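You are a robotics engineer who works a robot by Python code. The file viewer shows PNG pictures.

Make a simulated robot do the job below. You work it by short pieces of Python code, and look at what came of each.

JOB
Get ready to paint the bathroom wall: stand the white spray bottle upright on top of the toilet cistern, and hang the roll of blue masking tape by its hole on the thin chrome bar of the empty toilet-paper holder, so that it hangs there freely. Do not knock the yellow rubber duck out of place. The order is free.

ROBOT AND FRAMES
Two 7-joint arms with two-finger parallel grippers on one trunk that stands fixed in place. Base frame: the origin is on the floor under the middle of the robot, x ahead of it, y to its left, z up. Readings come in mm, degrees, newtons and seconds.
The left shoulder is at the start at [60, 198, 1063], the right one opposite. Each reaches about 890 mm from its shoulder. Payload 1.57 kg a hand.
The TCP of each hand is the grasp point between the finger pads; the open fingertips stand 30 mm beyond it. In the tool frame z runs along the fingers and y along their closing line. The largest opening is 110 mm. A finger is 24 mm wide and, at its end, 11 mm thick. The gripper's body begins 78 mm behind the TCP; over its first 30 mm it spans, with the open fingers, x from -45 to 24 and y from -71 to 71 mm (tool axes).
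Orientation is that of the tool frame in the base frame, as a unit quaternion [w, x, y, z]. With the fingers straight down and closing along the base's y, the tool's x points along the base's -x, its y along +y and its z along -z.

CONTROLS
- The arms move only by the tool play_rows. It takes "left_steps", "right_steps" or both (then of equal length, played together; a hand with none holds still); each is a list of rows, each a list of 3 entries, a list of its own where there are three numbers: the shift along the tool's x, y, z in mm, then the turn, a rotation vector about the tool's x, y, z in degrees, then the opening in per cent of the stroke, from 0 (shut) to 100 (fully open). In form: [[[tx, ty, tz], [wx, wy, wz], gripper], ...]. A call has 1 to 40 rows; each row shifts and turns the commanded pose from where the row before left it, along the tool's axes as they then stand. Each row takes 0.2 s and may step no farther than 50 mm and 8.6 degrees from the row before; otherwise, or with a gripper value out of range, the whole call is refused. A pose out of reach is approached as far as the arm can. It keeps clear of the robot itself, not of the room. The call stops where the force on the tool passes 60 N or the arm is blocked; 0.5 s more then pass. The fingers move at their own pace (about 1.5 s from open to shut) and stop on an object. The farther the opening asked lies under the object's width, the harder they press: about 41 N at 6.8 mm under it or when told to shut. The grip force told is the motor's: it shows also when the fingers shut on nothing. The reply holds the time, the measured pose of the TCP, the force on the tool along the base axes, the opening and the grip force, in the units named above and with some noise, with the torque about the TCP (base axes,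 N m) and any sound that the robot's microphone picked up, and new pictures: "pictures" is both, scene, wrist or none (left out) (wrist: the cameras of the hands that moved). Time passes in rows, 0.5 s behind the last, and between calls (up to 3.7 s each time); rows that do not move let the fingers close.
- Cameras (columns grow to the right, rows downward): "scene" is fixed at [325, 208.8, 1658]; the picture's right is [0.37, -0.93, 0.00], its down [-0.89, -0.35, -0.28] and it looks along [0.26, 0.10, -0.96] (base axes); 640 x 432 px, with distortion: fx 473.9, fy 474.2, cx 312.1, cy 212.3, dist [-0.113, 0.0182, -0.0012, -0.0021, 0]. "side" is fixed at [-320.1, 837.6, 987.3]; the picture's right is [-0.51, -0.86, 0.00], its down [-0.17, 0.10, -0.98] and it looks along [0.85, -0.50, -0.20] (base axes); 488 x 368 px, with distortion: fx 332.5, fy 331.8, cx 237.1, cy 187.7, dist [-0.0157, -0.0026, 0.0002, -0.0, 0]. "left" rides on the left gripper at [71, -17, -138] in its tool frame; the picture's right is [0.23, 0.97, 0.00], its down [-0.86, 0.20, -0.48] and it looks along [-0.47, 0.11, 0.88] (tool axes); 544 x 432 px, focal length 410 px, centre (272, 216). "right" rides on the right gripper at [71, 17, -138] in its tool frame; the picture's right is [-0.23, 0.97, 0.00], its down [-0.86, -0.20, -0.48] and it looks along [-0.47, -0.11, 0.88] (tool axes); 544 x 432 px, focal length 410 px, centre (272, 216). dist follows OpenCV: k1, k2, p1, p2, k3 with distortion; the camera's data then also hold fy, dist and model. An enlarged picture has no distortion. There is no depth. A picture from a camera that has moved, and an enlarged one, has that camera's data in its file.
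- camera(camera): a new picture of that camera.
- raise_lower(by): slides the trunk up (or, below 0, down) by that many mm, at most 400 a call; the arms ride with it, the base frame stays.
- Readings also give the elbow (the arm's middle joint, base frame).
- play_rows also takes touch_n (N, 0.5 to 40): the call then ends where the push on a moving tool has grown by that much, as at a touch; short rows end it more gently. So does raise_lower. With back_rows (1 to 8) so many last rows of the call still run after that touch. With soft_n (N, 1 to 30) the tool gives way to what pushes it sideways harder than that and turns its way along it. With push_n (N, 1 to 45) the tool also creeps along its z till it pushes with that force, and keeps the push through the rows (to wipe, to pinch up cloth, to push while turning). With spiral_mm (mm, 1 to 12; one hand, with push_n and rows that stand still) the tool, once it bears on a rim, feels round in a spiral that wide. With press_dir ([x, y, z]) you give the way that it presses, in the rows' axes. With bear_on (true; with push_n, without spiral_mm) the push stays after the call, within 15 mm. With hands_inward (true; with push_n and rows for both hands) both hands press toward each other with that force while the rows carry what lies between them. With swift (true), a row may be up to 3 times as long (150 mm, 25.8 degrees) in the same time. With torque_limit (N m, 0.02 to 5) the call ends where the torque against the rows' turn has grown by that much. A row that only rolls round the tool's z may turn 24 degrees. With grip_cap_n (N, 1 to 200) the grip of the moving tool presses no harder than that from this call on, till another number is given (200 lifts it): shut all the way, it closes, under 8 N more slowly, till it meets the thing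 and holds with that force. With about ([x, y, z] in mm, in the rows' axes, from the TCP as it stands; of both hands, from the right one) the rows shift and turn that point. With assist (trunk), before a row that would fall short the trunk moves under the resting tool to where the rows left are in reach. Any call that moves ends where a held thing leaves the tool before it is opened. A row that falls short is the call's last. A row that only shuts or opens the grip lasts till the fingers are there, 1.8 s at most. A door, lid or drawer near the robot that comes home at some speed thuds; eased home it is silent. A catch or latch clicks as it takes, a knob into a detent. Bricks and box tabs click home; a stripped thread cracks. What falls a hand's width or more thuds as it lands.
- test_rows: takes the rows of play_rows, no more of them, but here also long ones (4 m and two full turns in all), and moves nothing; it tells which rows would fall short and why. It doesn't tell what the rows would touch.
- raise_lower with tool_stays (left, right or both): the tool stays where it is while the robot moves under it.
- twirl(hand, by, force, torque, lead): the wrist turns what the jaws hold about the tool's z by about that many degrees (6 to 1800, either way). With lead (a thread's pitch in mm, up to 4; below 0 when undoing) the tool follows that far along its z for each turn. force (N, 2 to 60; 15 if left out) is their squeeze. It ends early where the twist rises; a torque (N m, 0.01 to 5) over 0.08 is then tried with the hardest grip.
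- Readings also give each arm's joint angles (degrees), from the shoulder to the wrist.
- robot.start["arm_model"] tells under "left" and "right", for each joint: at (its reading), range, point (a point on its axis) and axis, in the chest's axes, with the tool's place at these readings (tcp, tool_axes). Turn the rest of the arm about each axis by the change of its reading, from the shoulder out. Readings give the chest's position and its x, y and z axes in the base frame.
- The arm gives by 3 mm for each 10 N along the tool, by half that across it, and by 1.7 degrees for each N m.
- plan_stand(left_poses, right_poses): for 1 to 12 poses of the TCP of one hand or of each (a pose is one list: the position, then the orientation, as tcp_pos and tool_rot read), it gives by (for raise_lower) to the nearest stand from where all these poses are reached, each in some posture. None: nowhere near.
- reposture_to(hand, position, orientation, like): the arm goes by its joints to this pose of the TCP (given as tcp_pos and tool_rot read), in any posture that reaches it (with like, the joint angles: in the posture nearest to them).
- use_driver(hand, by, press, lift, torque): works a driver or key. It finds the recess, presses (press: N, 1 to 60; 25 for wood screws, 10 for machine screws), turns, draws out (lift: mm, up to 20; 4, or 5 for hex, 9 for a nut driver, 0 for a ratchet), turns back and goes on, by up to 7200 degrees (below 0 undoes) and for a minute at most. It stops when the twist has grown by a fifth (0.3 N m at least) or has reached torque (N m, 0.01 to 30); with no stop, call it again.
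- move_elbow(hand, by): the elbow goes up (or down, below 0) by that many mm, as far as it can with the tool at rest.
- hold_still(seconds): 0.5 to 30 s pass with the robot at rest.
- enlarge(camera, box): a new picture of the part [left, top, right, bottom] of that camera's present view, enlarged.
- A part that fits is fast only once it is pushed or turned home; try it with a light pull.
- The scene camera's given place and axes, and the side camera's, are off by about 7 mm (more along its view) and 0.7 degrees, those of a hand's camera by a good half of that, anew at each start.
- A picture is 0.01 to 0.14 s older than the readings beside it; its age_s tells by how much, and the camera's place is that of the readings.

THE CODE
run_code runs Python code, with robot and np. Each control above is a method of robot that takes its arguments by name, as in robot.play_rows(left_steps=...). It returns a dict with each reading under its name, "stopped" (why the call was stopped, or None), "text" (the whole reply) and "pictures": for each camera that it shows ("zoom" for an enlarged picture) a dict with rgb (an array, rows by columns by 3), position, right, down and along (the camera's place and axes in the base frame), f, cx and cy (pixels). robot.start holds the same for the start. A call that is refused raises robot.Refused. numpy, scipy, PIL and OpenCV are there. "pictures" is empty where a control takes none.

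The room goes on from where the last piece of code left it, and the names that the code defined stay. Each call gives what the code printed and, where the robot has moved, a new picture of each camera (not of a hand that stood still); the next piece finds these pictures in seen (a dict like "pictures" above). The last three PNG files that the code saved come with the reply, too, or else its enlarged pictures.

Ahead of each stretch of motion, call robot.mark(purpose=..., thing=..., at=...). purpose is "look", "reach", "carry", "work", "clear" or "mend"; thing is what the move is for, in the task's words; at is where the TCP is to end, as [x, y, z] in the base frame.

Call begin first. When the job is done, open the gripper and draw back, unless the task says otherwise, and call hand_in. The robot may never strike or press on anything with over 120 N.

Request:
begin()

```text
The code runs in /workdir/runs/start0.
clock: 0.0
left_tcp_pos: [293.9, 356.0, 1061.1]
left_tool_rot: [-0.001, 0.001, 1.0, 0.0]
left_wrist_force: [0.0, -0.7, 0.1]
left_moment: [-0.02, -0.02, 0.0]
left_gripper_width: 110.0
left_grip_force: 0.0
left_joint angles: [44.8, -26.5, 20.8, 122.9, -9.3, 73.6, -23.3]
left_elbow: [-5.7, 219.0, 1366.4]
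right_tcp_pos: [459.7, -31.8, 1061.3]
right_tool_rot: [0.0, 0.0, 1.0, 0.0]
right_wrist_force: [0.4, 0.3, -0.2]
right_moment: [-0.01, 0.01, 0.01]
right_gripper_width: 109.9
right_grip_force: 0.1
right_joint angles: [-44.9, 22.0, -17.7, 92.8, -11.4, 75.9, 31.6]
right_elbow: [172.2, -199.4, 1351.7]
trunk travel left (down, up): [-511.0, 79.0]
chest position: [1.4, 1.4, 1063.0]
chest axes: [[1.0, 0.0, -0.0009], [0.0, 1.0, -0.0006], [0.0009, 0.0006, 1.0]]
at 0 s; pictures: scene, right, left, side
```

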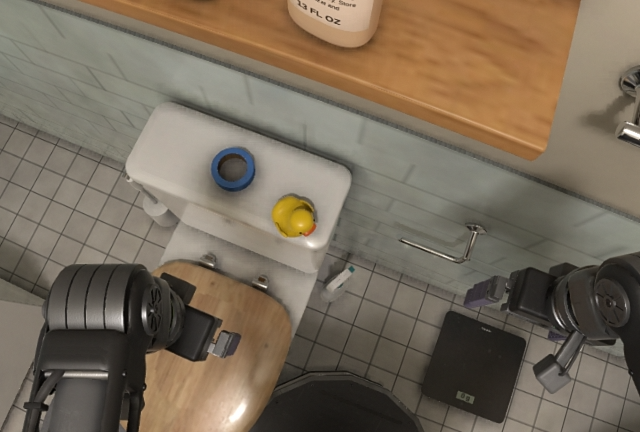

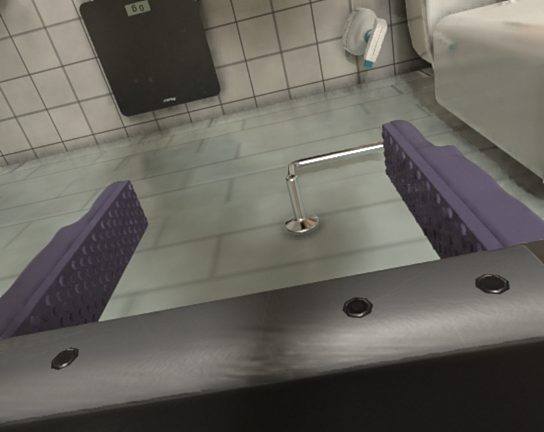

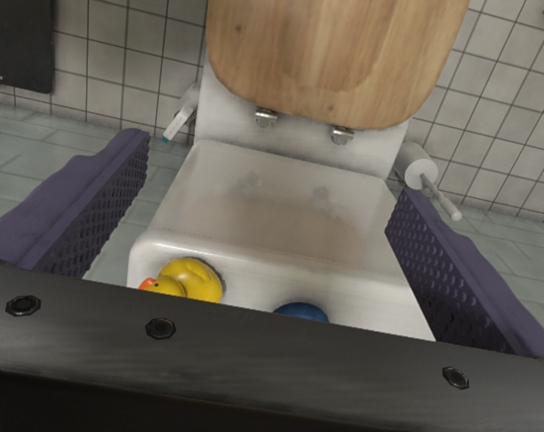

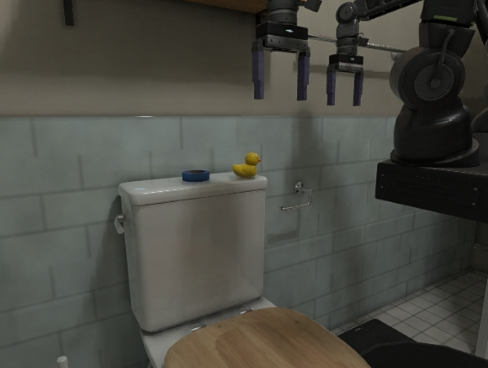

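```python
import json
from PIL import Image
s=robot.start
print(s.keys())
for k,v in s['pictures'].items():
    print(k,{a:(b if a!='rgb' else b.shape) for a,b in v.items()})
print(json.dumps(s['arm_model'],default=str))
z1=robot.enlarge(camera='scene',box=[290,230,390,330])
z2=robot.enlarge(camera='scene',box=[390,200,500,290])
z3=robot.enlarge(camera='right',box=[320,0,420,90])
for z in (z1,z2,z3): print({a:(b if a!='rgb' else b.shape) for a,b in z['pictures']['zoom'].items()})
```

```text
dict_keys(['stopped', 'text', 'clock', 'left_tcp_pos', 'left_tool_rot', 'left_wrist_force', 'left_moment', 'left_gripper_width', 'left_grip_force', 'left_joint angles', 'left_elbow', 'right_tcp_pos', 'right_tool_rot', 'right_wrist_force', 'right_moment', 'right_gripper_width', 'right_grip_force', 'right_joint angles', 'right_elbow', 'trunk travel left (down, up)', 'chest position', 'chest axes', 'pictures', 'arm_model'])
scene {'position': array([ 325. ,  208.8, 1658. ]), 'right': array([ 0.3674, -0.93  ,  0.    ]), 'down': array([-0.894 , -0.3532, -0.2756]), 'along': array([ 0.2563,  0.1013, -0.9613]), 'f': 473.9, 'cx': 312.1, 'cy': 212.3, 'fy': 474.2, 'dist': array([-0.113 ,  0.0182, -0.0012, -0.0021,  0.    ]), 'model': 'radial', 'age_s': 0.04, 'rgb': (432, 640, 3)}
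right {'position': array([ 389.9,  -15.5, 1198.3]), 'right': array([ 2.266e-01,  9.740e-01, -1.000e-04]), 'down': array([ 0.8558, -0.1991,  0.4776]), 'along': array([ 0.4651, -0.1083, -0.8785]), 'f': 409.5, 'cx': 272.0, 'cy': 216.0, 'age_s': 0.045, 'rgb': (432, 544, 3)}
left {'position': array([ 224.8,  337.6, 1198.7]), 'right': array([-0.2284,  0.9736,  0.001 ]), 'down': array([0.8562, 0.2003, 0.4763]), 'along': array([ 0.4636,  0.1096, -0.8793]), 'f': 409.5, 'cx': 272.0, 'cy': 216.0, 'age_s': 0.038, 'rgb': (432, 544, 3)}
side {'position': array([-320.1,  837.6,  987.3]), 'right': array([-0.5055, -0.8628,  0.    ]), 'down': array([-0.169 ,  0.099 , -0.9806]), 'along': array([ 0.8461, -0.4957, -0.1958]), 'f': 332.5, 'cx': 237.1, 'cy': 187.7, 'fy': 331.8, 'dist': array([-0.0157, -0.0026,  0.0002, -0.    ,  0.    ]), 'model': 'radial', 'age_s': 0.051, 'rgb': (368, 488, 3)}
{"left": {"at": [44.77, -26.51, 20.85, 122.87, -9.35, 73.64, -23.29], "range": [[-129.0, 129.0], [-84.0, 118.0], [-147.0, 147.0], [2.0, 147.0], [-164.0, 164.0], [-81.0, 81.0], [-172.0, 172.0]], "point": [[59.2, 142.9, -150.2], [59.0, 197.8, 0.4], [29.7, 198.8, 88.0], [-8.4, 217.8, 302.4], [93.0, 267.8, 306.4], [293.8, 354.2, 242.4], [293.8, 354.2, 172.4]], "axis": [[-0.0009, 0.3424, 0.9396], [-0.704, 0.6671, -0.2437], [0.3178, -0.011, -0.9481], [-0.4319, 0.8885, -0.1551], [-0.8815, -0.3793, 0.2814], [-0.3951, 0.9187, 0.0008], [0.0001, -0.0009, 1.0]], "slides": [false, false, false, false, false, false, false], "tcp": [293.8, 354.4, -0.6], "tool_axes": [[-1.0, 0.0003, 0.0001], [0.0003, 1.0, 0.0009], [-0.0001, 0.0009, -1.0]]}, "right": {"at": [-44.95, 22.03, -17.75, 92.81, -11.41, 75.95, 31.59], "range": [[-129.0, 129.0], [-84.0, 118.0], [-147.0, 147.0], [2.0, 147.0], [-164.0, 164.0], [-81.0, 81.0], [-172.0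, 172.0]], "point": [[59.2, -144.0, -150.4], [59.0, -199.0, 0.2], [83.5, -205.4, 89.1], [170.9, -202.2, 289.4], [270.5, -149.3, 297.8], [458.7, -33.4, 242.8], [458.8, -33.3, 172.8]], "axis": [[0.0009, 0.3434, -0.9392], [-0.7067, 0.6647, 0.2424], [0.2646, -0.0695, 0.9619], [-0.473, 0.8598, 0.1922], [0.8264, 0.5086, -0.2415], [-0.5241, 0.8516, 0.0003], [0.001, 0.0009, -1.0]], "slides": [false, false, false, false, false, false, false], "tcp": [459.0, -33.2, -0.2], "tool_axes": [[-1.0, -0.0003, -0.001], [-0.0003, 1.0, 0.0009], [0.001, 0.0009, -1.0]]}}
{'position': array([ 325. ,  208.8, 1658. ]), 'right': array([ 0.3674, -0.93  ,  0.    ]), 'down': array([-0.894 , -0.3532, -0.2756]), 'along': array([ 0.2563,  0.1013, -0.9613]), 'f': 2035.9, 'cx': 198.1, 'cy': -76.1, 'age_s': 0.04, 'rgb': (435, 640, 3)}
{'position': array([ 325. ,  208.8, 1658. ]), 'right': array([ 0.3674, -0.93  ,  0.    ]), 'down': array([-0.894 , -0.3532, -0.2756]), 'along': array([ 0.2563,  0.1013, -0.9613]), 'f': 2239.5, 'cx': -319.9, 'cy': 58.8, 'age_s': 0.04, 'rgb': (435, 640, 3)}
{'position': array([ 389.9,  -15.5, 1198.3]), 'right': array([ 2.266e-01,  9.740e-01, -1.000e-04]), 'down': array([ 0.8558, -0.1991,  0.4776]), 'along': array([ 0.4651, -0.1083, -0.8785]), 'f': 1965.6, 'cx': -198.4, 'cy': 1036.8, 'age_s': 0.045, 'rgb': (432, 544, 3)}
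at 0 s; pictures: 002_zoom.png, 003_zoom.png, 004_zoom.png
```

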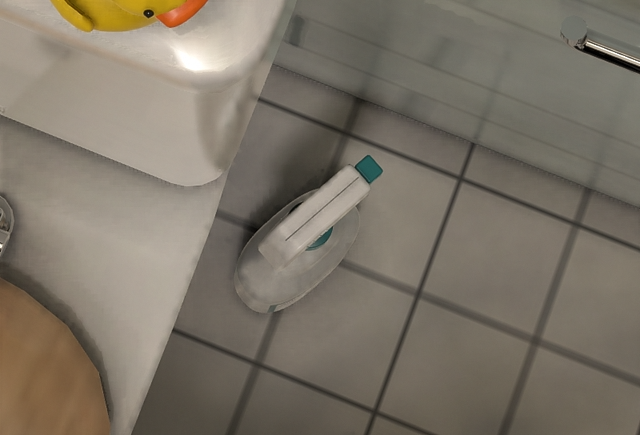

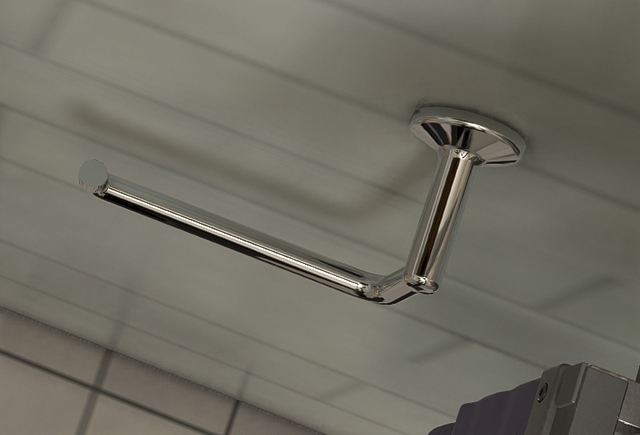

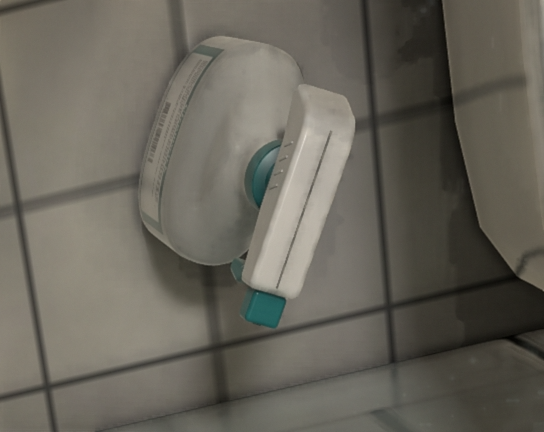

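```python
P={}
P['sc_b']=z1['pictures']['zoom'];P['sc_h']=z2['pictures']['zoom'];P['r_b']=z3['pictures']['zoom']
def zoom(name,cam,box):
    z=robot.enlarge(camera=cam,box=box)['pictures']['zoom'];P[name]=z;return z
zoom('sd_h','side',[270,170,330,220])
zoom('r_h','right',[270,130,400,245])
zoom('l_b','left',[140,75,220,155])
```

```text
at 0 s; pictures: 005_zoom.png, 006_zoom.png, 007_zoom.png
```

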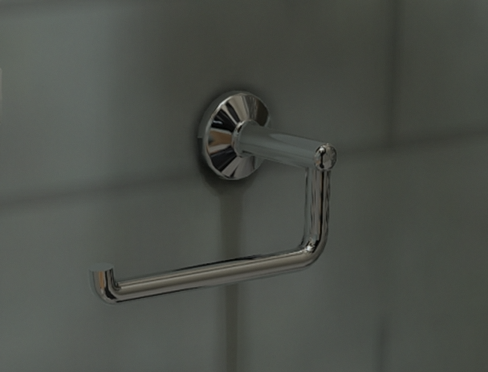

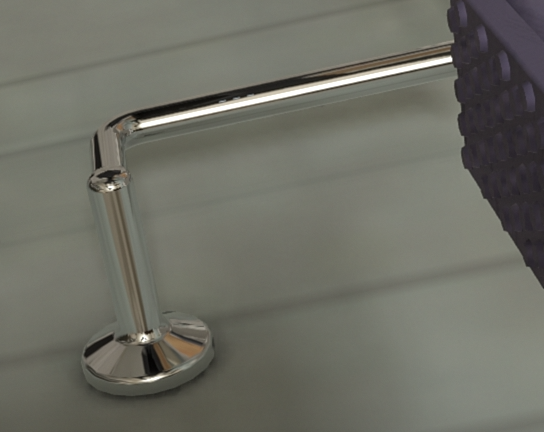

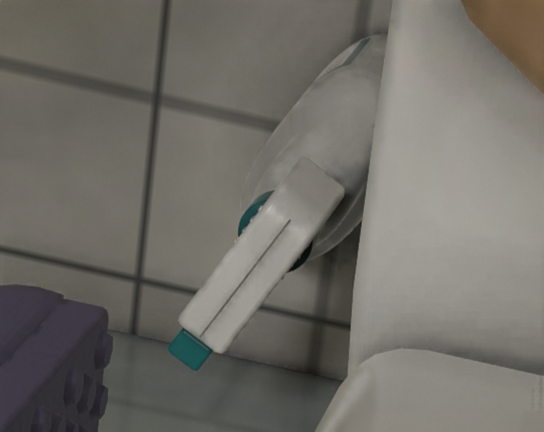

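```python
zoom('sd_t','side',[165,150,235,200])
zoom('sc_t','scene',[190,130,280,210])
zoom('sd_c','side',[105,135,285,245])
```

```text
at 0 s; pictures: 008_zoom.png, 009_zoom.png, 010_zoom.png
```

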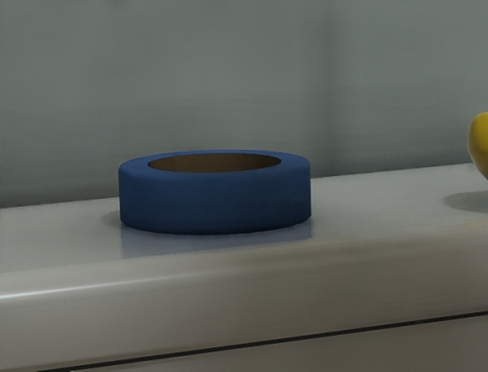

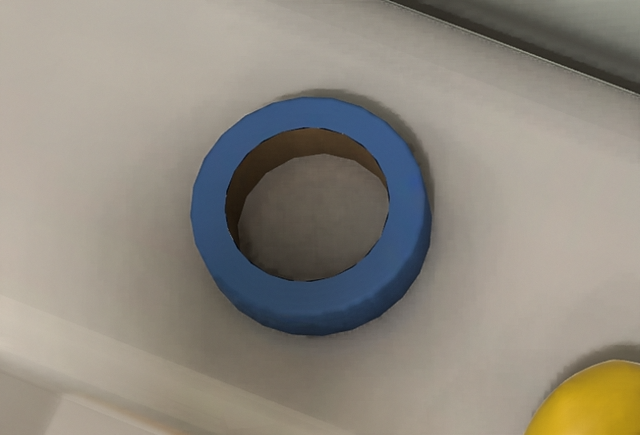

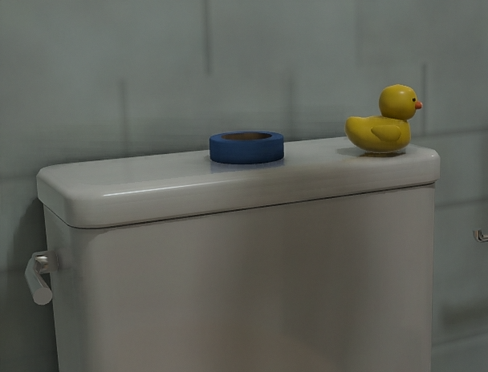

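```python
import cv2
from scipy.spatial.transform import Rotation as Rot, Slerp
np.set_printoptions(precision=1,suppress=True,linewidth=150)
for k,v in s['pictures'].items(): P[k+'0']=v
def ray(c,u,v):
    if 'dist' in c:
        K=np.array([[c['f'],0,c['cx']],[0,c['fy'],c['cy']],[0,0,1.]])
        x,y=cv2.undistortPoints(np.array([[[u,v]]],float),K,np.array(c['dist']))[0,0]
    else: x=(u-c['cx'])/c['f'];y=(v-c['cy'])/c['f']
    d=x*np.array(c['right'])+y*np.array(c['down'])+np.array(c['along'])
    return np.array(c['position'],float),d/np.linalg.norm(d)
def proj(c,p):
    q=np.array(p,float)-c['position'];z=q@c['along'];x=q@c['right']/z;y=q@c['down']/z
    if 'dist' in c:
        k1,k2,p1,p2,k3=c['dist'];r=x*x+y*y;g=1+k1*r+k2*r*r
        x,y=x*g+2*p1*x*y+p2*(r+2*x*x),y*g+p1*(r+2*y*y)+2*p2*x*y
    return np.stack([c['f']*x+c['cx'],c.get('fy',c['f'])*y+c['cy']],-1)
def tri(*obs):
    A=np.zeros((3,3));b=np.zeros(3);R=[]
    for n,u,v in obs:
        o,d=ray(P[n],u,v);M=np.eye(3)-np.outer(d,d);A+=M;b+=M@o;R.append((o,M))
    p=np.linalg.solve(A,b)
    return p,np.array([np.linalg.norm(M@(p-o)) for o,M in R])
def onp(n,u,v,ax,val):
    o,d=ray(P[n],u,v);return o+d*(val-o[ax])/d[ax]
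print('tape top ctr',tri(('sc_t',307,204),('sd_t',214.5,162.5)))
print('holder tip top',tri(('sc_h',93,174),('sd_h',101,267)))
print('post end',tri(('sc_h',422,280),('sd_h',325,157),('r_h',108,181)))
print('post end',tri(('sc_h',422,280),('sd_h',325,157)))
print('post end',tri(('sd_h',325,157),('r_h',108,181)))
print('post base',tri(('sc_h',459,152),('sd_h',247,137),('r_h',141,332)))
print('bend',tri(('sc_h',378,291),('sd_h',312,254),('r_h',112,133)))
print('nozzle',tri(('sc_b',369,167),('r_b',265,309),('l_b',190,351)))
print('seam back',tri(('sc_b',286,240),('r_b',331,131),('l_b',290,220)))
print('seam front',tri(('sc_b',360,177),('r_b',277,288),('l_b',202,334)))
print('duck eye',tri(('sc_b',148,13),('sd_c',414,99)))
```

```text
tape top ctr (array([566.5, 460.1, 845.2]), array([2.6, 2.6]))
holder tip top (array([599.5, 119.6, 690. ]), array([2.1, 2.1]))
post end (array([597.7, -27.8, 725.5]), array([ 8.4,  4.5, 11.1]))
post end (array([595.9, -19.2, 729.9]), array([1.6, 1.6]))
post end (array([598.9, -33.4, 725.5]), array([7., 7.]))
post base (array([657.2, -27.6, 725. ]), array([ 9.1,  4.8, 11.7]))
bend (array([600.9, -24.4, 674.4]), array([ 9.3,  4.2, 11.4]))
nozzle (array([576.3, 167.2, 255.7]), array([15.2, 10.2,  7.7]))
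seam back (array([508.3, 203. , 257.5]), array([14.8,  9.5,  7.8]))
seam front (array([567. , 171.8, 259.1]), array([14. ,  8.9,  7.2]))
duck eye (array([490.1, 294.4, 882.6]), array([1.2, 1.2]))
at 0 s; pictures: none, as the robot has not moved
```

```python
zoom('sd_f','side',[240,25,380,125])
zoom('sc_fr','scene',[450,255,560,335])
zoom('sc_fl','scene',[160,295,260,375])
```

```text
at 0 s; pictures: 011_zoom.png, 012_zoom.png, 013_zoom.png
```

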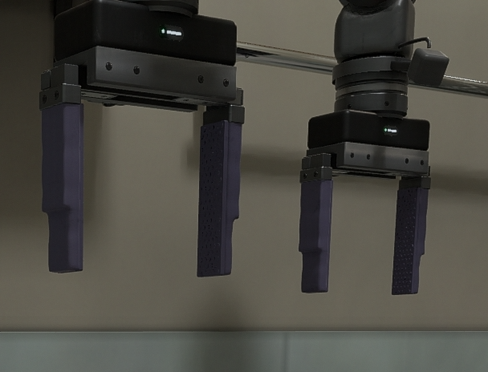

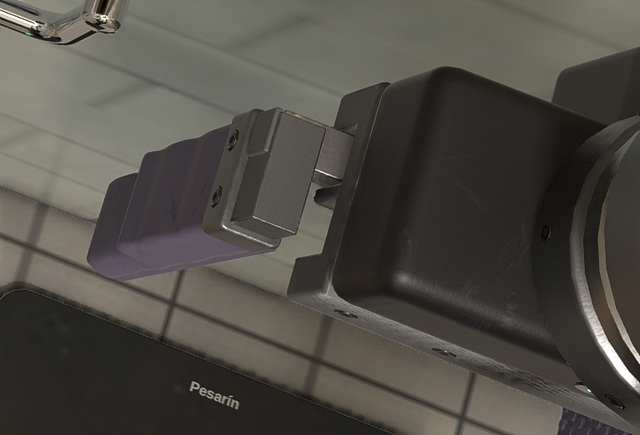

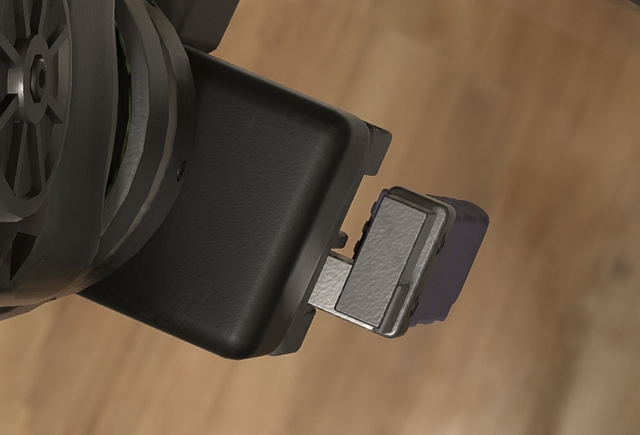

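```python
zoom('sc_fl1','scene',[290,240,550,430])
zoom('r_fl1','right',[60,0,260,160])
zoom('r_fl2','right',[240,0,440,160])
```

```text
at 0 s; pictures: 014_zoom.png, 015_zoom.png, 016_zoom.png
```

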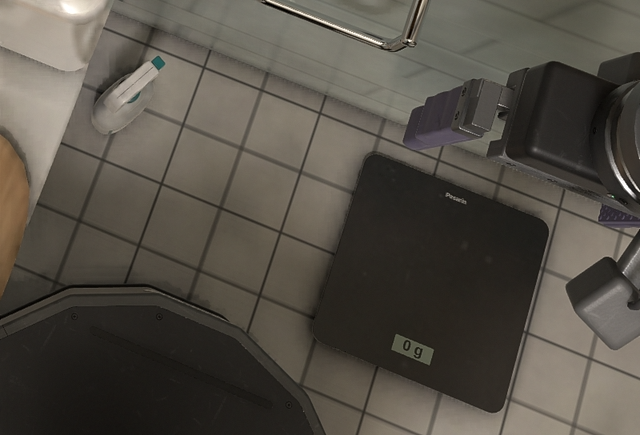

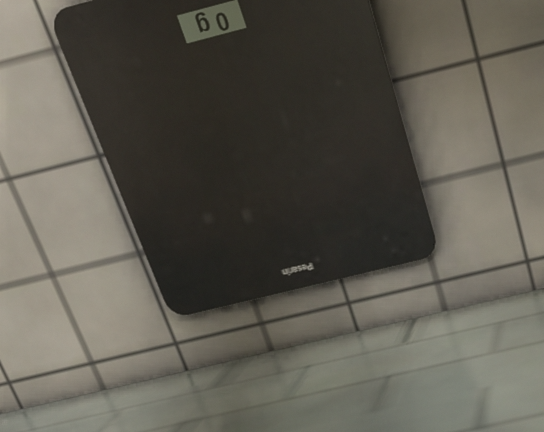

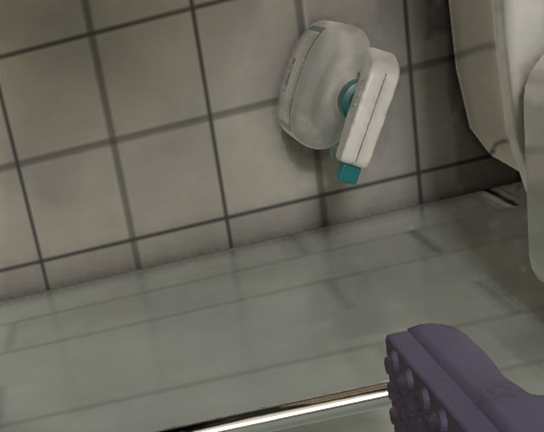

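```python
zoom('l_fl1','left',[0,0,210,166])
zoom('l_hg','left',[200,60,400,220])
zoom('sc_hg','scene',[170,200,330,310])
```

```text
at 0 s; pictures: 017_zoom.png, 018_zoom.png, 019_zoom.png
```

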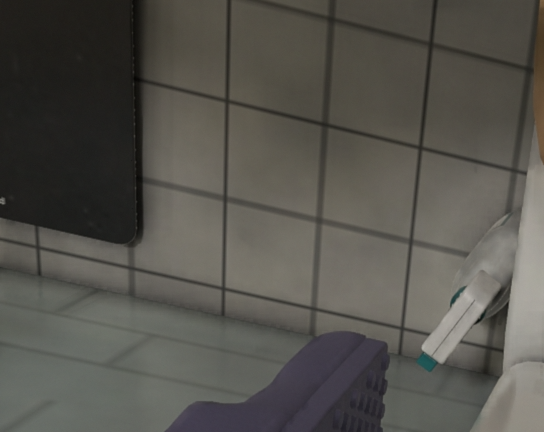

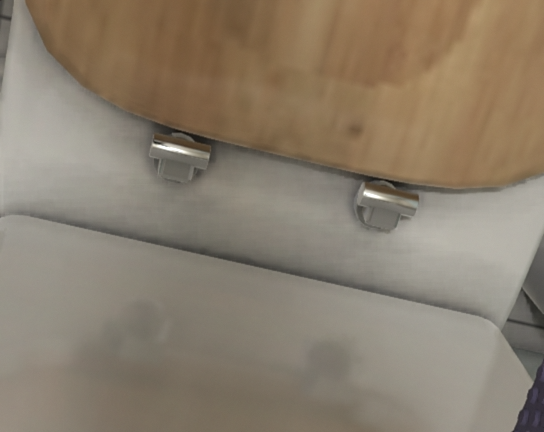

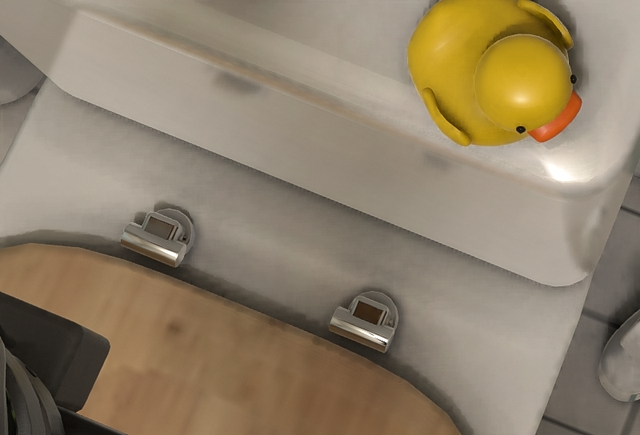

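```python
T={'sc_fl1':[(203,67),(261,89.5),(320,112.5),(182.5,124),(241,148),(300.5,172),(161,183),(220,207.5),(280,232),(139,244),(198,269.5),(259,295),(103,159),(80,219)],
'r_fl2':[(226,217),(133,239),(42,261),(418,173),(210,116),(112,140),(17,164),(192,8),(90,33)],
'r_fl1':[(477,59),(503,164),(527,261),(350,303),(177,342),(8,381)],
'l_fl1':[(227.5,101),(325,124),(421,147.5),(225,197),(319,219),(411,241),(223,288),(313,309),(402,329),(331,19),(431.5,44)]}
for n in T:
    print(n)
    for u,v in T[n]: print('  ',(u,v),onp(n,u,v,2,0))
for h in ('left','right'):
    p=np.array(s[h+'_tcp_pos'])
    for sy in (1,-1):
        pts=np.array([p+[dx,sy*dy,-30] for dx in(-12,12) for dy in (55,66)])
        print(h,sy,proj(P['sd_f'],pts).round(1).tolist())
        print('     ',proj(P['sc_fr' if h=='right' else 'sc_fl'],pts).round(1).tolist())
        print('     ',proj(P[h+'0'],pts).round(1).tolist())
```

```text
sc_fl1
   (203, 67) [644.5 106.1   0. ]
   (261, 89.5) [644.5   5.7   0. ]
   (320, 112.5) [644.3 -95.3   0. ]
   (182.5, 124) [545.  105.9   0. ]
   (241, 148) [543.6   5.5   0. ]
   (300.5, 172) [542.9 -95.1   0. ]
   (161, 183) [445.  106.2   0. ]
   (220, 207.5) [443.9   6.4   0. ]
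   (280, 232) [443.3 -93.6   0. ]
   (139, 244) [345.  106.1   0. ]
   (198, 269.5) [343.1   7.4   0. ]
   (259, 295) [342.4 -93.    0. ]
   (103, 159) [446.  205.5   0. ]
   (80, 219) [346.2 205.9   0. ]
r_fl2
   (226, 217) [632.5  75.7   0. ]
   (133, 239) [632.3 -23.7   0. ]
   (42, 261) [ 632.7 -122.8    0. ]
   (418, 173) [634.1 275.    0. ]
   (210, 116) [532.3  76.5   0. ]
   (112, 140) [532.  -24.1   0. ]
   (17, 164) [ 532.4 -123.7    0. ]
   (192, 8) [433.6  76.5   0. ]
   (90, 33) [432.3 -23.9   0. ]
r_fl1
   (477, 59) [ 432.6 -123.6    0. ]
   (503, 164) [ 532.4 -123.7    0. ]
   (527, 261) [ 632.4 -123.9    0. ]
   (350, 303) [ 632.3 -321.8    0. ]
   (177, 342) [ 630.1 -521.5    0. ]
   (8, 381) [ 628.7 -723.8    0. ]
l_fl1
   (227.5, 101) [ 441.5 -120.5   -0. ]
   (325, 124) [440.9 -20.3   0. ]
   (421, 147.5) [441.1  80.3   0. ]
   (225, 197) [ 540.2 -121.2    0. ]
   (319, 219) [540.3 -20.7   0. ]
   (411, 241) [541.   79.7   0. ]
   (223, 288) [ 641.4 -121.6    0. ]
   (313, 309) [642.5 -21.4   0. ]
   (402, 329) [642.7  79.5   0. ]
   (331, 19) [339.9 -20.6   0. ]
   (431.5, 44) [339.5  80.4   0. ]
left 1 [[92.9, 277.1], [78.2, 276.6], [71.0, 279.1], [56.6, 278.6]]
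      [[40.2, 131.1], [0.6, 114.5], [83.4, 40.0], [44.2, 23.8]]
      [[403.2, 179.4], [426.2, 184.6], [384.0, 225.1], [405.8, 229.7]]
left -1 [[227.9, 282.3], [240.4, 282.7], [204.0, 284.0], [216.3, 284.4]]
      [[444.0, 300.6], [485.2, 317.9], [484.0, 206.2], [524.8, 223.2]]
      [[154.2, 123.7], [127.4, 117.7], [149.1, 175.9], [123.8, 170.6]]
right 1 [[336.2, 299.9], [327.5, 299.6], [316.5, 300.8], [307.9, 300.6]]
      [[157.3, 285.5], [115.5, 269.3], [183.3, 196.7], [141.8, 180.9]]
      [[394.8, 124.1], [421.8, 118.2], [399.6, 176.4], [424.9, 171.1]]
right -1 [[418.3, 302.3], [426.1, 302.6], [398.1, 303.2], [405.8, 303.4]]
      [[583.9, 450.9], [627.5, 467.7], [606.0, 358.8], [649.1, 375.3]]
      [[144.8, 179.6], [121.6, 184.8], [163.7, 225.4], [141.7, 230.0]]
at 0 s; pictures: none, as the robot has not moved
```

```python
from scipy.optimize import least_squares
def camof(n):
    if n.startswith('sc'): return 'scene'
    if n.startswith('sd') or n.startswith('side'): return 'side'
    return 'right' if n[0]=='r' else 'left'
CN=['scene','side','left','right']
CAL={k:np.zeros(6) for k in CN}
def cc(n,cal=None):
    c=dict(P[n]);e=(cal or CAL)[camof(n)]
    M=np.stack([c['right'],c['down'],c['along']],1);U,_,Vt=np.linalg.svd(M);M=U@Vt
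    c['position']=np.array(c['position'])+M@e[:3]
    M=M@Rot.from_rotvec(np.radians(e[3:])).as_matrix()
    c['right'],c['down'],c['along']=M.T
    return c
def tri(*obs):
    A=np.zeros((3,3));b=np.zeros(3);R=[]
    for n,u,v in obs:
        o,d=ray(cc(n),u,v);M=np.eye(3)-np.outer(d,d);A+=M;b+=M@o;R.append((o,M))
    p=np.linalg.solve(A,b)
    return p,np.array([np.linalg.norm(M@(p-o)) for o,M in R])
def onp(n,u,v,ax,val):
    o,d=ray(cc(n),u,v);return o+d*(val-o[ax])/d[ax]
PT={'tape':[('sc_t',307,204),('sd_t',214.5,162.5)],
'tip':[('sc_h',93,174),('sd_h',101,267)],
'postend':[('sc_h',422,280),('sd_h',325,157),('r_h',108,181)],
'postbase':[('sc_h',459,152),('sd_h',247,137),('r_h',141,332)],
'bend':[('sc_h',378,291),('sd_h',312,254),('r_h',112,133)],
'nozzle':[('sc_b',369,167),('r_b',265,309),('l_b',190,351)],
'seamb':[('sc_b',286,240),('r_b',331,131),('l_b',290,220)],
'seamf':[('sc_b',360,177),('r_b',277,288),('l_b',202,334)],
'eye':[('sc_b',148,13),('sd_c',414,99)],
'logo':[('sc_fl1',456,198),('r_fl1',297,270)],
'disp':[('sc_fl1',412.5,349),('r_fl1',212,21.5)],
'hinge1':[('sc_hg',359,333),('l_hg',180,151)],
'hinge2':[('sc_hg',152,247),('l_hg',390,199)],
'knot':[('sc_hg',174,327),('l_hg',355,129)]}
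L=np.array(s['left_tcp_pos']);Rr=np.array(s['right_tcp_pos'])
KN=[('sd_f',66,271.5,L+[0,60.5,-30]),('sd_f',214,276,L+[0,-60.5,-30]),('sd_f',315,292.5,Rr+[0,60.5,-30]),('sd_f',405,294,Rr+[0,-60.5,-30]),
('sc_fr',98,220.5,Rr+[0,66,-29])]
TI=[]
for n in T:
    for u,v in T[n]:
        p=onp(n,u,v,2,0);TI.append((n,u,v,round((p[0]-638)/100),round((p[1]-88)/100)))
def resid_ray(c,u,v,p):
    o,d=ray(c,u,v);q=p-o;e=q-d*(q@d);return [e@c['right'],e@c['down']]
def bundle():
    names=list(PT)
    x0=np.concatenate([np.concatenate([CAL[k] for k in CN]),[638,80,0,100]]+[tri(*PT[k])[0] for k in names])
    def f(x):
        cal={k:x[6*i:6*i+6] for i,k in enumerate(CN)};C={n:cc(n,cal) for n in P};r=[]
        for k in CN:
            sg=np.array([4,4,7,.45,.45,.45])*(1 if k in('scene','side') else .55);r+=list(cal[k]/sg)
        gx,gy,ga,gp=x[24:28];ca,sa=np.cos(np.radians(ga)),np.sin(np.radians(ga))
        r.append((gp-100)/.3)
        for n,u,v,i,j in TI: r+=list(np.array(resid_ray(C[n],u,v,np.array([gx+gp*(ca*i-sa*j),gy+gp*(sa*i+ca*j),0])))/1.2)
        for n,u,v,p in KN: r+=list(np.array(resid_ray(C[n],u,v,p))/1.2)
        for i,k in enumerate(names):
            for n,u,v in PT[k]: r+=list(np.array(resid_ray(C[n],u,v,x[28+3*i:31+3*i]))/1.2)
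        return np.array(r)
    sol=least_squares(f,x0,loss='soft_l1');x=sol.x
    cov=np.linalg.inv(sol.jac.T@sol.jac);sd=np.sqrt(np.diag(cov))
    for i,k in enumerate(CN): CAL[k]=x[6*i:6*i+6];print(k,np.round(CAL[k],2).tolist())
    print('grid',x[24:28].round(2).tolist(),'rms',np.sqrt(np.mean(sol.fun**2)))
    for i,k in enumerate(names): print(k,*tri(*PT[k]),'sd',sd[28+3*i:31+3*i])
bundle()
```

```text
scene [1.03, -4.77, 1.4, -0.64, 0.59, -0.29]
side [2.2, 0.08, -1.73, -0.32, 0.14, 0.32]
left [-0.6, -0.89, 2.76, 0.03, 0.08, 0.11]
right [3.91, 0.09, -2.65, -0.28, 0.14, 0.04]
grid [639.66, 81.76, -0.23, 100.07] rms 0.45322468844566405
tape [567.6 452.3 838.7] [0.1 0.1] sd [2.5 2.  2.8]
tip [603.1 107.3 679.1] [0.1 0.1] sd [2.3 2.1 3. ]
postend [600.2 -33.7 718.5] [0.2 0.1 0.2] sd [2.1 2.2 2.6]
postbase [660.2 -33.5 718.3] [0.8 0.2 0.7] sd [2.4 2.3 2.8]
bend [603.5 -30.4 666.9] [0.4 0.  0.4] sd [2.3 2.3 2.8]
nozzle [573.9 163.2 265.4] [0.  0.5 0.5] sd [3.5 2.7 4.9]
seamb [506.2 198.6 268.7] [0.6 0.2 0.5] sd [3.4 2.6 5. ]
seamf [564.5 167.8 269.5] [1.2 0.8 0.7] sd [3.5 2.7 5.4]
eye [491.7 285.6 875.9] [0. 0.] sd [1.9 1.6 2. ]
logo [ 588.  -353.3   25.7] [0.2 0.2] sd [ 7.3 12.3 38.4]
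disp [ 350.1 -348.4   38.2] [0.3 0.3] sd [ 4.   9.3 28.5]
hinge1 [414.6 372.  461.5] [0.5 0.5] sd [ 3.3  2.5 11.2]
hinge2 [416.2 520.6 454.4] [0.2 0.2] sd [ 3.8  4.1 13.5]
knot [373.6 481.7 465.8] [0.7 0.7] sd [ 3.5  4.  15.3]
at 0 s; pictures: none, as the robot has not moved
```

```python
zt=838.7
inn=[(312,127),(225,210),(388,205),(305,281),(250,151),(368,150),(361,260),(247,259)]
out=[(310,97),(191,215),(225,130),(395,130),(205,160),(365,110)]
def circ(pts):
    pts=np.array(pts)[:,:2];A=np.c_[2*pts,np.ones(len(pts))];x=np.linalg.lstsq(A,(pts**2).sum(1),rcond=None)[0];return x[:2],np.sqrt(x[2]+x[:2]@x[:2])
print('inner',circ([onp('sc_t',u,v,2,zt) for u,v in inn]));print('outer',circ([onp('sc_t',u,v,2,zt) for u,v in out]))
c=cc('sd_t');ctr=np.array([567.6,452.3,zt]);dd=ctr-c['position'];dd[2]=0;dd/=np.linalg.norm(dd)
for z in (838.7,818,816,814,812,810): print(z,proj(c,[*(ctr-41*dd)[:2],z]))
for nm,(u,v) in dict(bl=(163,101),br=(353,169),fr=(325,250),fl=(124,172)).items(): print(nm,onp('scene0',u,v,2,810))
for u,v in [(272,215),(293,195),(316,213),(292,237),(313,230)]: print('duck',onp('scene0',u,v,2,845))
print('wall/floor',onp('r_fl2',231,248,2,0),onp('sc_fl1',326,96,2,0),onp('l_fl1',222,316,2,0))
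zoom('sd_sh','side',[30,0,330,120])
zoom('sd_r','side',[290,0,488,230])
zoom('sc_sh','scene',[420,0,640,200])
```

```text
inner (array([567.8, 452.5]), np.float64(27.887170845676966))
outer (array([567.6, 452.2]), np.float64(39.494709413690394))
838.7 [214.6 177.8]
818 [216.1 228.4]
816 [216.2 233.3]
814 [216.4 238.1]
812 [216.5 243. ]
810 [216.7 247.8]
bl [653.7 650.  810. ]
br [658.6 245.9 810. ]
fr [492.6 238.7 810. ]
fl [489.8 651.9 810. ]
duck [509.7 347.8 845. ]
duck [558.  327.3 845. ]
duck [542.2 276.6 845. ]
duck [486.  299.7 845. ]
duck [511.4 270.1 845. ]
wall/floor [671.9  81.5   0. ] [ 669.1 -119.6    0. ] [ 671.7 -119.1    0. ]
at 0 s; pictures: 020_zoom.png, 021_zoom.png, 022_zoom.png
```

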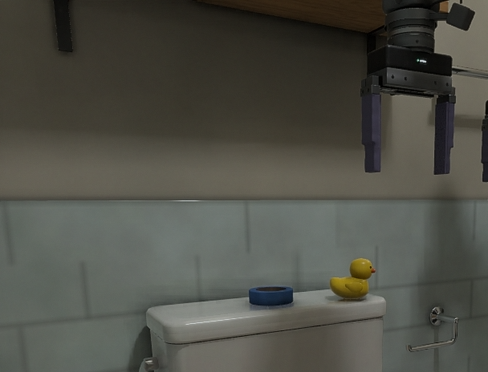

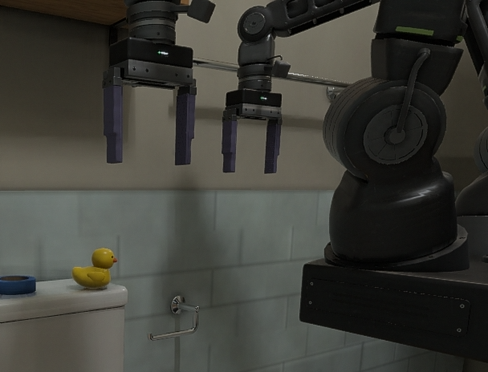

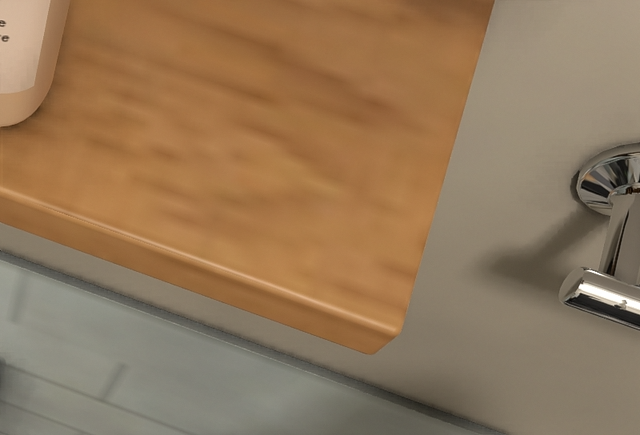

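```python
print('shelf back',onp('sd_sh',200,2,0,680),onp('sd_sh',366,33,0,680),onp('sd_r',108,27,0,680))
print('bracket bottom',onp('sd_sh',66,52,0,678))
print('tile top',onp('sd_sh',180,200,0,671),onp('sc_sh',200,330,0,671))
zs=onp('sd_sh',366,33,0,680)[2]
print('shelf front low corner',onp('sc_sh',371,354,2,zs),onp('sc_sh',0,222,2,zs),onp('scene0',75,0,2,zs))
print('rail base',onp('sc_sh',622,182,0,678), onp('sd_r',333,93,0,678))
print('rail end',onp('sc_sh',575,288,2,onp('sc_sh',622,182,0,678)[2]))
# toilet
for u,v in [(222,180),(133,434)]: print('toilet side',onp('sc_b',u,v,2,430))
for u,v in [(393,0),(350,360)]: print('toilet side L',onp('l_b',u,v,2,430))
for u,v in [(291,330),(285,365),(270,400),(250,430),(270,297)]: print('seat',onp('scene0',u,v,2,465))
for u,v in [(70,287),(150,287),(240,327),(300,387),(325,434)]: print('base',onp('sc_fl1',u,v,2,250),onp('sc_fl1',u,v,2,300))
# bottle
for nm,(u,v) in dict(a=(303,84),b=(348,98),c=(355,122),d=(297,296),e=(252,284),f=(309,108)).items(): print('head R',nm,onp('r_b',u,v,2,268))
for u,v in [(305,157),(345,190),(222,353),(180,322),(268,203),(312,235)]: print('head L',onp('l_b',u,v,2,268))
for u,v in [(258,249),(277,269),(371,188),(351,165)]: print('head S',onp('sc_b',u,v,2,268))
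zoom('sc_b2','scene',[310,255,370,310])
zoom('r_b2','right',[335,2,395,75])
zoom('sd_base','side',[288,218,488,368])
```

```text
shelf back [ 680.  521. 1336.] [ 680.  174. 1336.] [ 680.   173.4 1333. ]
bracket bottom [ 678.   741.6 1226.5]
tile top [671.  579.5 998.3] [ 671.   111.4 1004.7]
shelf front low corner [ 512.5  100.1 1336. ] [ 511.9  245.  1336. ] [ 511.5  492.8 1336. ]
rail base [ 678.   -10.2 1269.9] [ 678.  -589.4 1268.8]
rail end [ 615.7   -0.4 1269.9]
toilet side [504.6 248.5 430. ]
toilet side [346.7 242.3 430. ]
toilet side L [376.9 246.9 430. ]
toilet side L [503.  250.3 430. ]
seat [341.1 255.3 465. ]
seat [258.2 237.  465. ]
seat [169.  239.2 465. ]
seat [ 87.3 256.5 465. ]
seat [396.6 334.6 465. ]
base [254. 167. 250.] [256.7 168.5 300. ]
base [292.9  69.  250. ] [294.2  74.  300. ]
base [289.9 -57.7 250. ] [291.3 -48.2 300. ]
base [ 249.8 -153.5  250. ] [ 252.7 -140.6  300. ]
base [ 208.9 -200.6  250. ] [ 213.2 -186.   300. ]
head R a [485.3 188.8 268. ]
head R b [495.1 207.1 268. ]
head R c [505.2 209.1 268. ]
head R d [570.6 177.1 268. ]
head R e [561. 158. 268.]
head R f [495.2 190.3 268. ]
head L [479.2 201.5 268. ]
head L [489.  219.6 268. ]
head L [571.2 177.5 268. ]
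head L [561.5 158.3 268. ]
head L [501.7 188.9 268. ]
head L [511.  208.6 268. ]
head S [493.  213.8 268. ]
head S [485.3 197.  268. ]
head S [560.4 156.9 268. ]
head S [570.1 175.2 268. ]
at 0 s; pictures: 023_zoom.png, 024_zoom.png, 025_zoom.png
```

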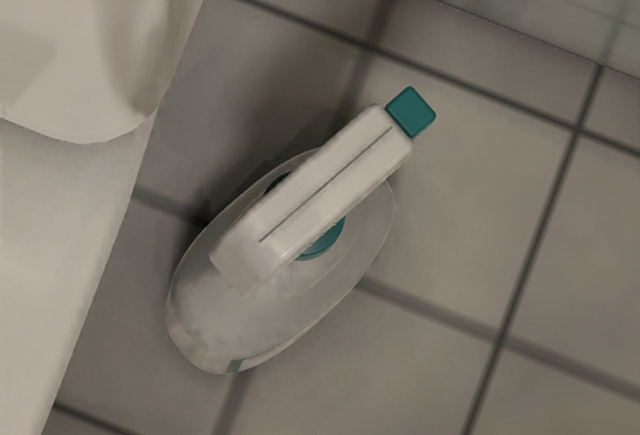

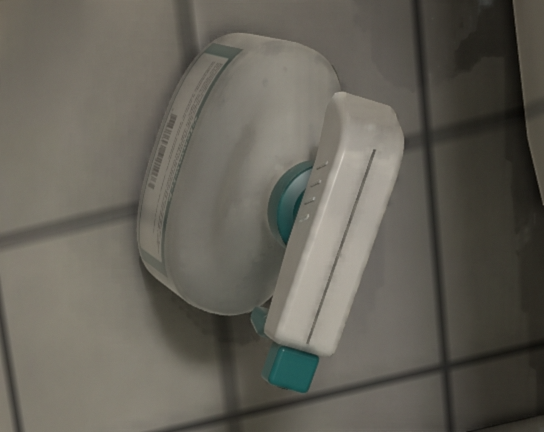

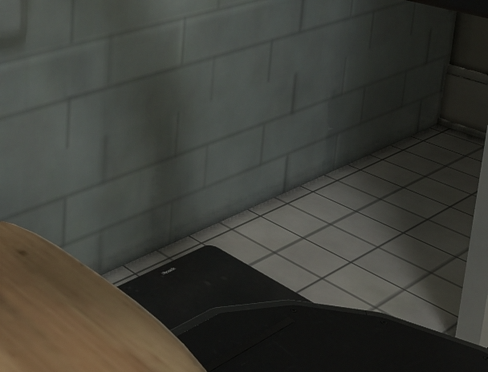

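```python
AM=s['arm_model']
def fk(h,q,chest=(1.4,1.4,1063.)):
    m=AM[h];R=np.eye(3);t=np.array(chest,float);pts=[];axs=[]
    for i in range(7):
        p=np.array(m['point'][i]);a=np.array(m['axis'][i]);a=a/np.linalg.norm(a)
        pts.append(R@p+t);axs.append(R@a)
        Ri=Rot.from_rotvec(a*np.radians(q[i]-m['at'][i])).as_matrix()
        t=t+R@(p-Ri@p);R=R@Ri
    return R@np.array(m['tcp'])+t,R@np.array(m['tool_axes']).T,np.array(pts),np.array(axs)
def ik(h,q,p,R,chest,it=30):
    q=np.array(q,float);rg=np.array(AM[h]['range'])
    for _ in range(it):
        t,M,pts,axs=fk(h,q,chest)
        e=np.r_[(p-t)/300,Rot.from_matrix(R@M.T).as_rotvec()]
        if np.linalg.norm(e)<1e-4: break
        J=np.r_[np.cross(axs,t-pts).T/300,axs.T];w=np.ones(7)
        for k in range(3):
            Jw=J*w;dq=np.degrees(w*(Jw.T@np.linalg.solve(Jw@Jw.T+1e-4*np.eye(6),e)))
            bad=((q+dq<rg[:,0])&(q<=rg[:,0]+1e-6))|((q+dq>rg[:,1])&(q>=rg[:,1]-1e-6))
            if not bad.any(): break
            w[bad]=0
        q=np.clip(q+dq*min(1,10/max(1e-9,abs(dq).max())),rg[:,0],rg[:,1])
    return q,np.linalg.norm(e)
def ori(a,e,r=0):
    a,e=np.radians([a,e]);z=np.array([np.cos(e)*np.cos(a),np.cos(e)*np.sin(a),-np.sin(e)]);y=np.array([-np.sin(a),np.cos(a),0])
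    return np.stack([np.cross(y,z),y,z],1)@Rot.from_euler('z',r,degrees=True).as_matrix()
def q2R(q): return Rot.from_quat([q[1],q[2],q[3],q[0]]).as_matrix()
def R2q(R):
    q=Rot.from_matrix(R).as_quat();return [float(q[3]),float(q[0]),float(q[1]),float(q[2])]
ST=dict(s)
def upd(r):
    for k,v in r.items():
        if k!='pictures': ST[k]=v
    return r
def pose(h): return np.array(ST[h+'_tcp_pos'],float),q2R(ST[h+'_tool_rot'])
from scipy.interpolate import PchipInterpolator
def path(way,v=40,w=7,n=None,ramp=2.5):
    # way: list of (p,R,grip%); smooth path through them, eased at both ends
    ps=np.array([x[0] for x in way],float);Rs=Rot.from_matrix(np.array([x[1] for x in way]));gs=np.array([x[2] for x in way],float)
    d=np.maximum(np.maximum(np.linalg.norm(np.diff(ps,axis=0),axis=1)/v,np.degrees((Rs[:-1].inv()*Rs[1:]).magnitude())/w),1e-3)
    u=np.r_[0,np.cumsum(d)]
    mid=Rs[len(way)//2];rv=(mid.inv()*Rs).as_rotvec()
    if n is None: n=int(np.ceil(u[-1]+ramp))
    tt=np.arange(n)+.5;vel=np.minimum(1,np.minimum(tt,n-tt)/ramp);uu=np.cumsum(vel)/vel.sum()*u[-1];uu[-1]=u[-1]
    fp=PchipInterpolator(u,ps);fr=PchipInterpolator(u,rv)
    return [(fp(x),(mid*Rot.from_rotvec(fr(x))).as_matrix(),float(np.interp(x,u,gs))) for x in uu]
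def rows(p,R,poses):
    out=[]
    for p2,R2,g in poses:
        out.append([(R.T@(p2-p)).round(3).tolist(),np.degrees(Rot.from_matrix(R.T@R2).as_rotvec()).round(3).tolist(),round(g,1)]);p,R=p2,R2
    return out
def mx(rs): return len(rs),round(max(np.linalg.norm(r[0]) for r in rs),1),round(max(np.linalg.norm(r[1]) for r in rs),1)
def sim(h,q,poses,chest,every=3):
    Q=[]
    for i,(p,R,g) in enumerate(poses):
        q,e=ik(h,q,p,R,chest);Q.append(q)
        if every and (i%every==0 or i==len(poses)-1): 
            pts=fk(h,q,chest)[2];print(i,p,q.round(0),'elb',pts[3].round(0),'wr',pts[5].round(0),'ERR %.3f'%e if e>1e-3 else '')
    return Q
print('chest box',onp('sd_r',300,321,0,130),onp('sd_r',304,263,0,130),onp('sd_r',300,321,1,230))
E=22;TAPE=np.array([567.7,452.3,827.]);Rg=ori(0,E)
# lowest finger corner 13 mm past the tape's middle, 4 mm over the lid
pg=np.array([567.7+13,452.3,815.5+4])-Rg@np.array([12,0,30.]);print('grasp',pg,'tape in tool',Rg.T@(TAPE-pg))
p0,R0=pose('left')
w1=path([(p0,R0,100),(pg-Rg[:,2]*75+[0,0,12],Rg,95)])
ch=np.array(ST['chest position'])
Q=sim('left',ST['left_joint angles'],w1,ch)
Rh=ori(-E,0,-90);off=Rg.T@(TAPE-pg)
ph=np.array([603,137,668.])-Rh@off
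w2=path([(pg,Rg,0),(pg+[-20,0,40],Rg,0),(np.array([420,420,870.]),ori(-3,20,-10),0),(np.array([410,200,740.]),ori(-E,5,-75),0),(ph+[-90,10,0],Rh,0),(ph,Rh,0),(ph+[0,-90,0],Rh,0)])
for dz in (0,-150,-250):
    print(dz);sim('left',Q[-1],w2,ch+[0,0,dz],4)
r1=rows(p0,R0,w1);print(mx(r1));print(robot.test_rows(left_steps=r1)['text'])
print(robot.test_rows(left_steps=rows(p0,R0,w1+w2))['text'])
```

```text
chest box [130.  220.3 818.3] [130.  221.8 898. ] [122.9 230.  820.9]
grasp [557.4 452.3 841.9] tape in tool [ 9.9  0.  15.1]
0 [ 297.6  357.8 1057.7] [ 45. -27.  20. 124.  -9.  72. -24.] elb [  -8.  219. 1365.] wr [ 293.  358. 1301.] 
3 [ 345.1  381.4 1013.8] [ 42. -25.  11. 131.  -3.  48. -33.] elb [  -7.  233. 1364.] wr [ 270.  382. 1245.] 
6 [400.  408.7 963.1] [ 26. -16. -13. 138.  20.  19. -63.] elb [   9.  289. 1356.] wr [ 253.  409. 1157.] 
9 [454.9 435.9 912.4] [ -52.  -49.  -88.  137.   53.  -13. -128.] elb [ -54.  461. 1184.] wr [ 252.  436. 1047.] 
12 [487.8 452.3 882. ] [ -58.  -74.  -96.  130.   34.  -15. -132.] elb [ -65.  482. 1046.] wr [263. 452. 973.] 
0
0 [554.8 452.3 851.2] [ -72.  -81.  -99.  119.   31.  -19. -133.] elb [   1.  497. 1002.] wr [329. 452. 942.] 
4 [427.  426.7 872.6] [ -45.  -76.  -98.  139.   34.   -9. -132.] elb [-126.  446. 1045.] wr [199. 436. 957.] 
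8 [413.5 345.8 836.9] [ -45.  -83. -109.  142.   39.   -4. -128.] elb [-135.  433. 1004.] wr [186. 391. 909.] 
12 [410.3 239.4 775.3] [ -59.  -84. -134.  137.  -99.  -19.   24.] elb [-75. 464. 975.] wr [185. 322. 814.] 
16 [458.6 172.4 685.3] [ -90.  -84. -147.  120.  -91.  -40.   49.] elb [ 79. 491. 959.] wr [247. 296. 742.] ERR 0.163
20 [592.7 143.2 668. ] [-117.  -84. -147.  104.  -68.  -45.   54.] elb [220. 450. 974.] wr [374. 260. 742.] ERR 0.205
23 [592.7  61.9 668. ] [-127.  -84. -147.  108.  -52.  -49.   43.] elb [264. 420. 985.] wr [382. 190. 769.] ERR 0.282
-150
0 [554.8 452.3 851.2] [ -68.  -53.  -86.  123.   53.  -15. -126.] elb [   1.  489. 1008.] wr [329. 452. 942.] 
4 [427.  426.7 872.6] [ -28.  -47.  -67.  142.   64.    4. -125.] elb [-115.  399. 1074.] wr [199. 436. 957.] 
8 [413.5 345.8 836.9] [  -2.  -10.  -56.  147.   95.   49. -128.] elb [  28.  334. 1191.] wr [196. 413. 910.] ERR 0.063
12 [410.3 239.4 775.3] [  32.   26.  -20.  147.  108.   81. -125.] elb [ 195.  382. 1124.] wr [210. 360. 788.] ERR 0.139
16 [458.6 172.4 685.3] [  52.   57.   10.  140.  118.   81. -130.] elb [237. 447. 972.] wr [234. 264. 690.] 
20 [592.7 143.2 668. ] [  42.   65.   20.  118.  129.   69. -121.] elb [286. 409. 944.] wr [367. 234. 668.] 
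23 [592.7  61.9 668. ] [  35.   72.   24.  118.  139.   72. -131.] elb [317. 373. 918.] wr [367. 153. 668.] 
-250
0 [554.8 452.3 851.2] [ -43.  -17.  -69.  119.   75.   10. -118.] elb [  26.  375. 1066.] wr [329. 452. 942.] 
4 [427.  426.7 872.6] [ -1. -36. -36. 136.  49.  19. -89.] elb [ -99.  313. 1054.] wr [199. 436. 957.] 
8 [413.5 345.8 836.9] [ -0. -38. -37. 147.  68.  24. -90.] elb [-107.  309. 1050.] wr [188. 395. 911.] ERR 0.012
12 [410.3 239.4 775.3] [ 98.  -8.  51. 147.  97.  68. -94.] elb [  91.  290. 1108.] wr [231. 386. 817.] ERR 0.207
16 [458.6 172.4 685.3] [  40.   36.    7.  147.  123.   81. -116.] elb [224. 401. 982.] wr [253. 278. 670.] ERR 0.086
20 [592.7 143.2 668. ] [  31.   44.   16.  129.  140.   70. -112.] elb [271. 374. 959.] wr [367. 234. 668.] 
23 [592.7  61.9 668. ] [  22.   51.   20.  129.  153.   73. -122.] elb [305. 339. 942.] wr [367. 153. 668.] 
(13, np.float64(26.5), np.float64(6.4))
every row is in reach
every row is in reach
at 0 s; pictures: scene, side
```

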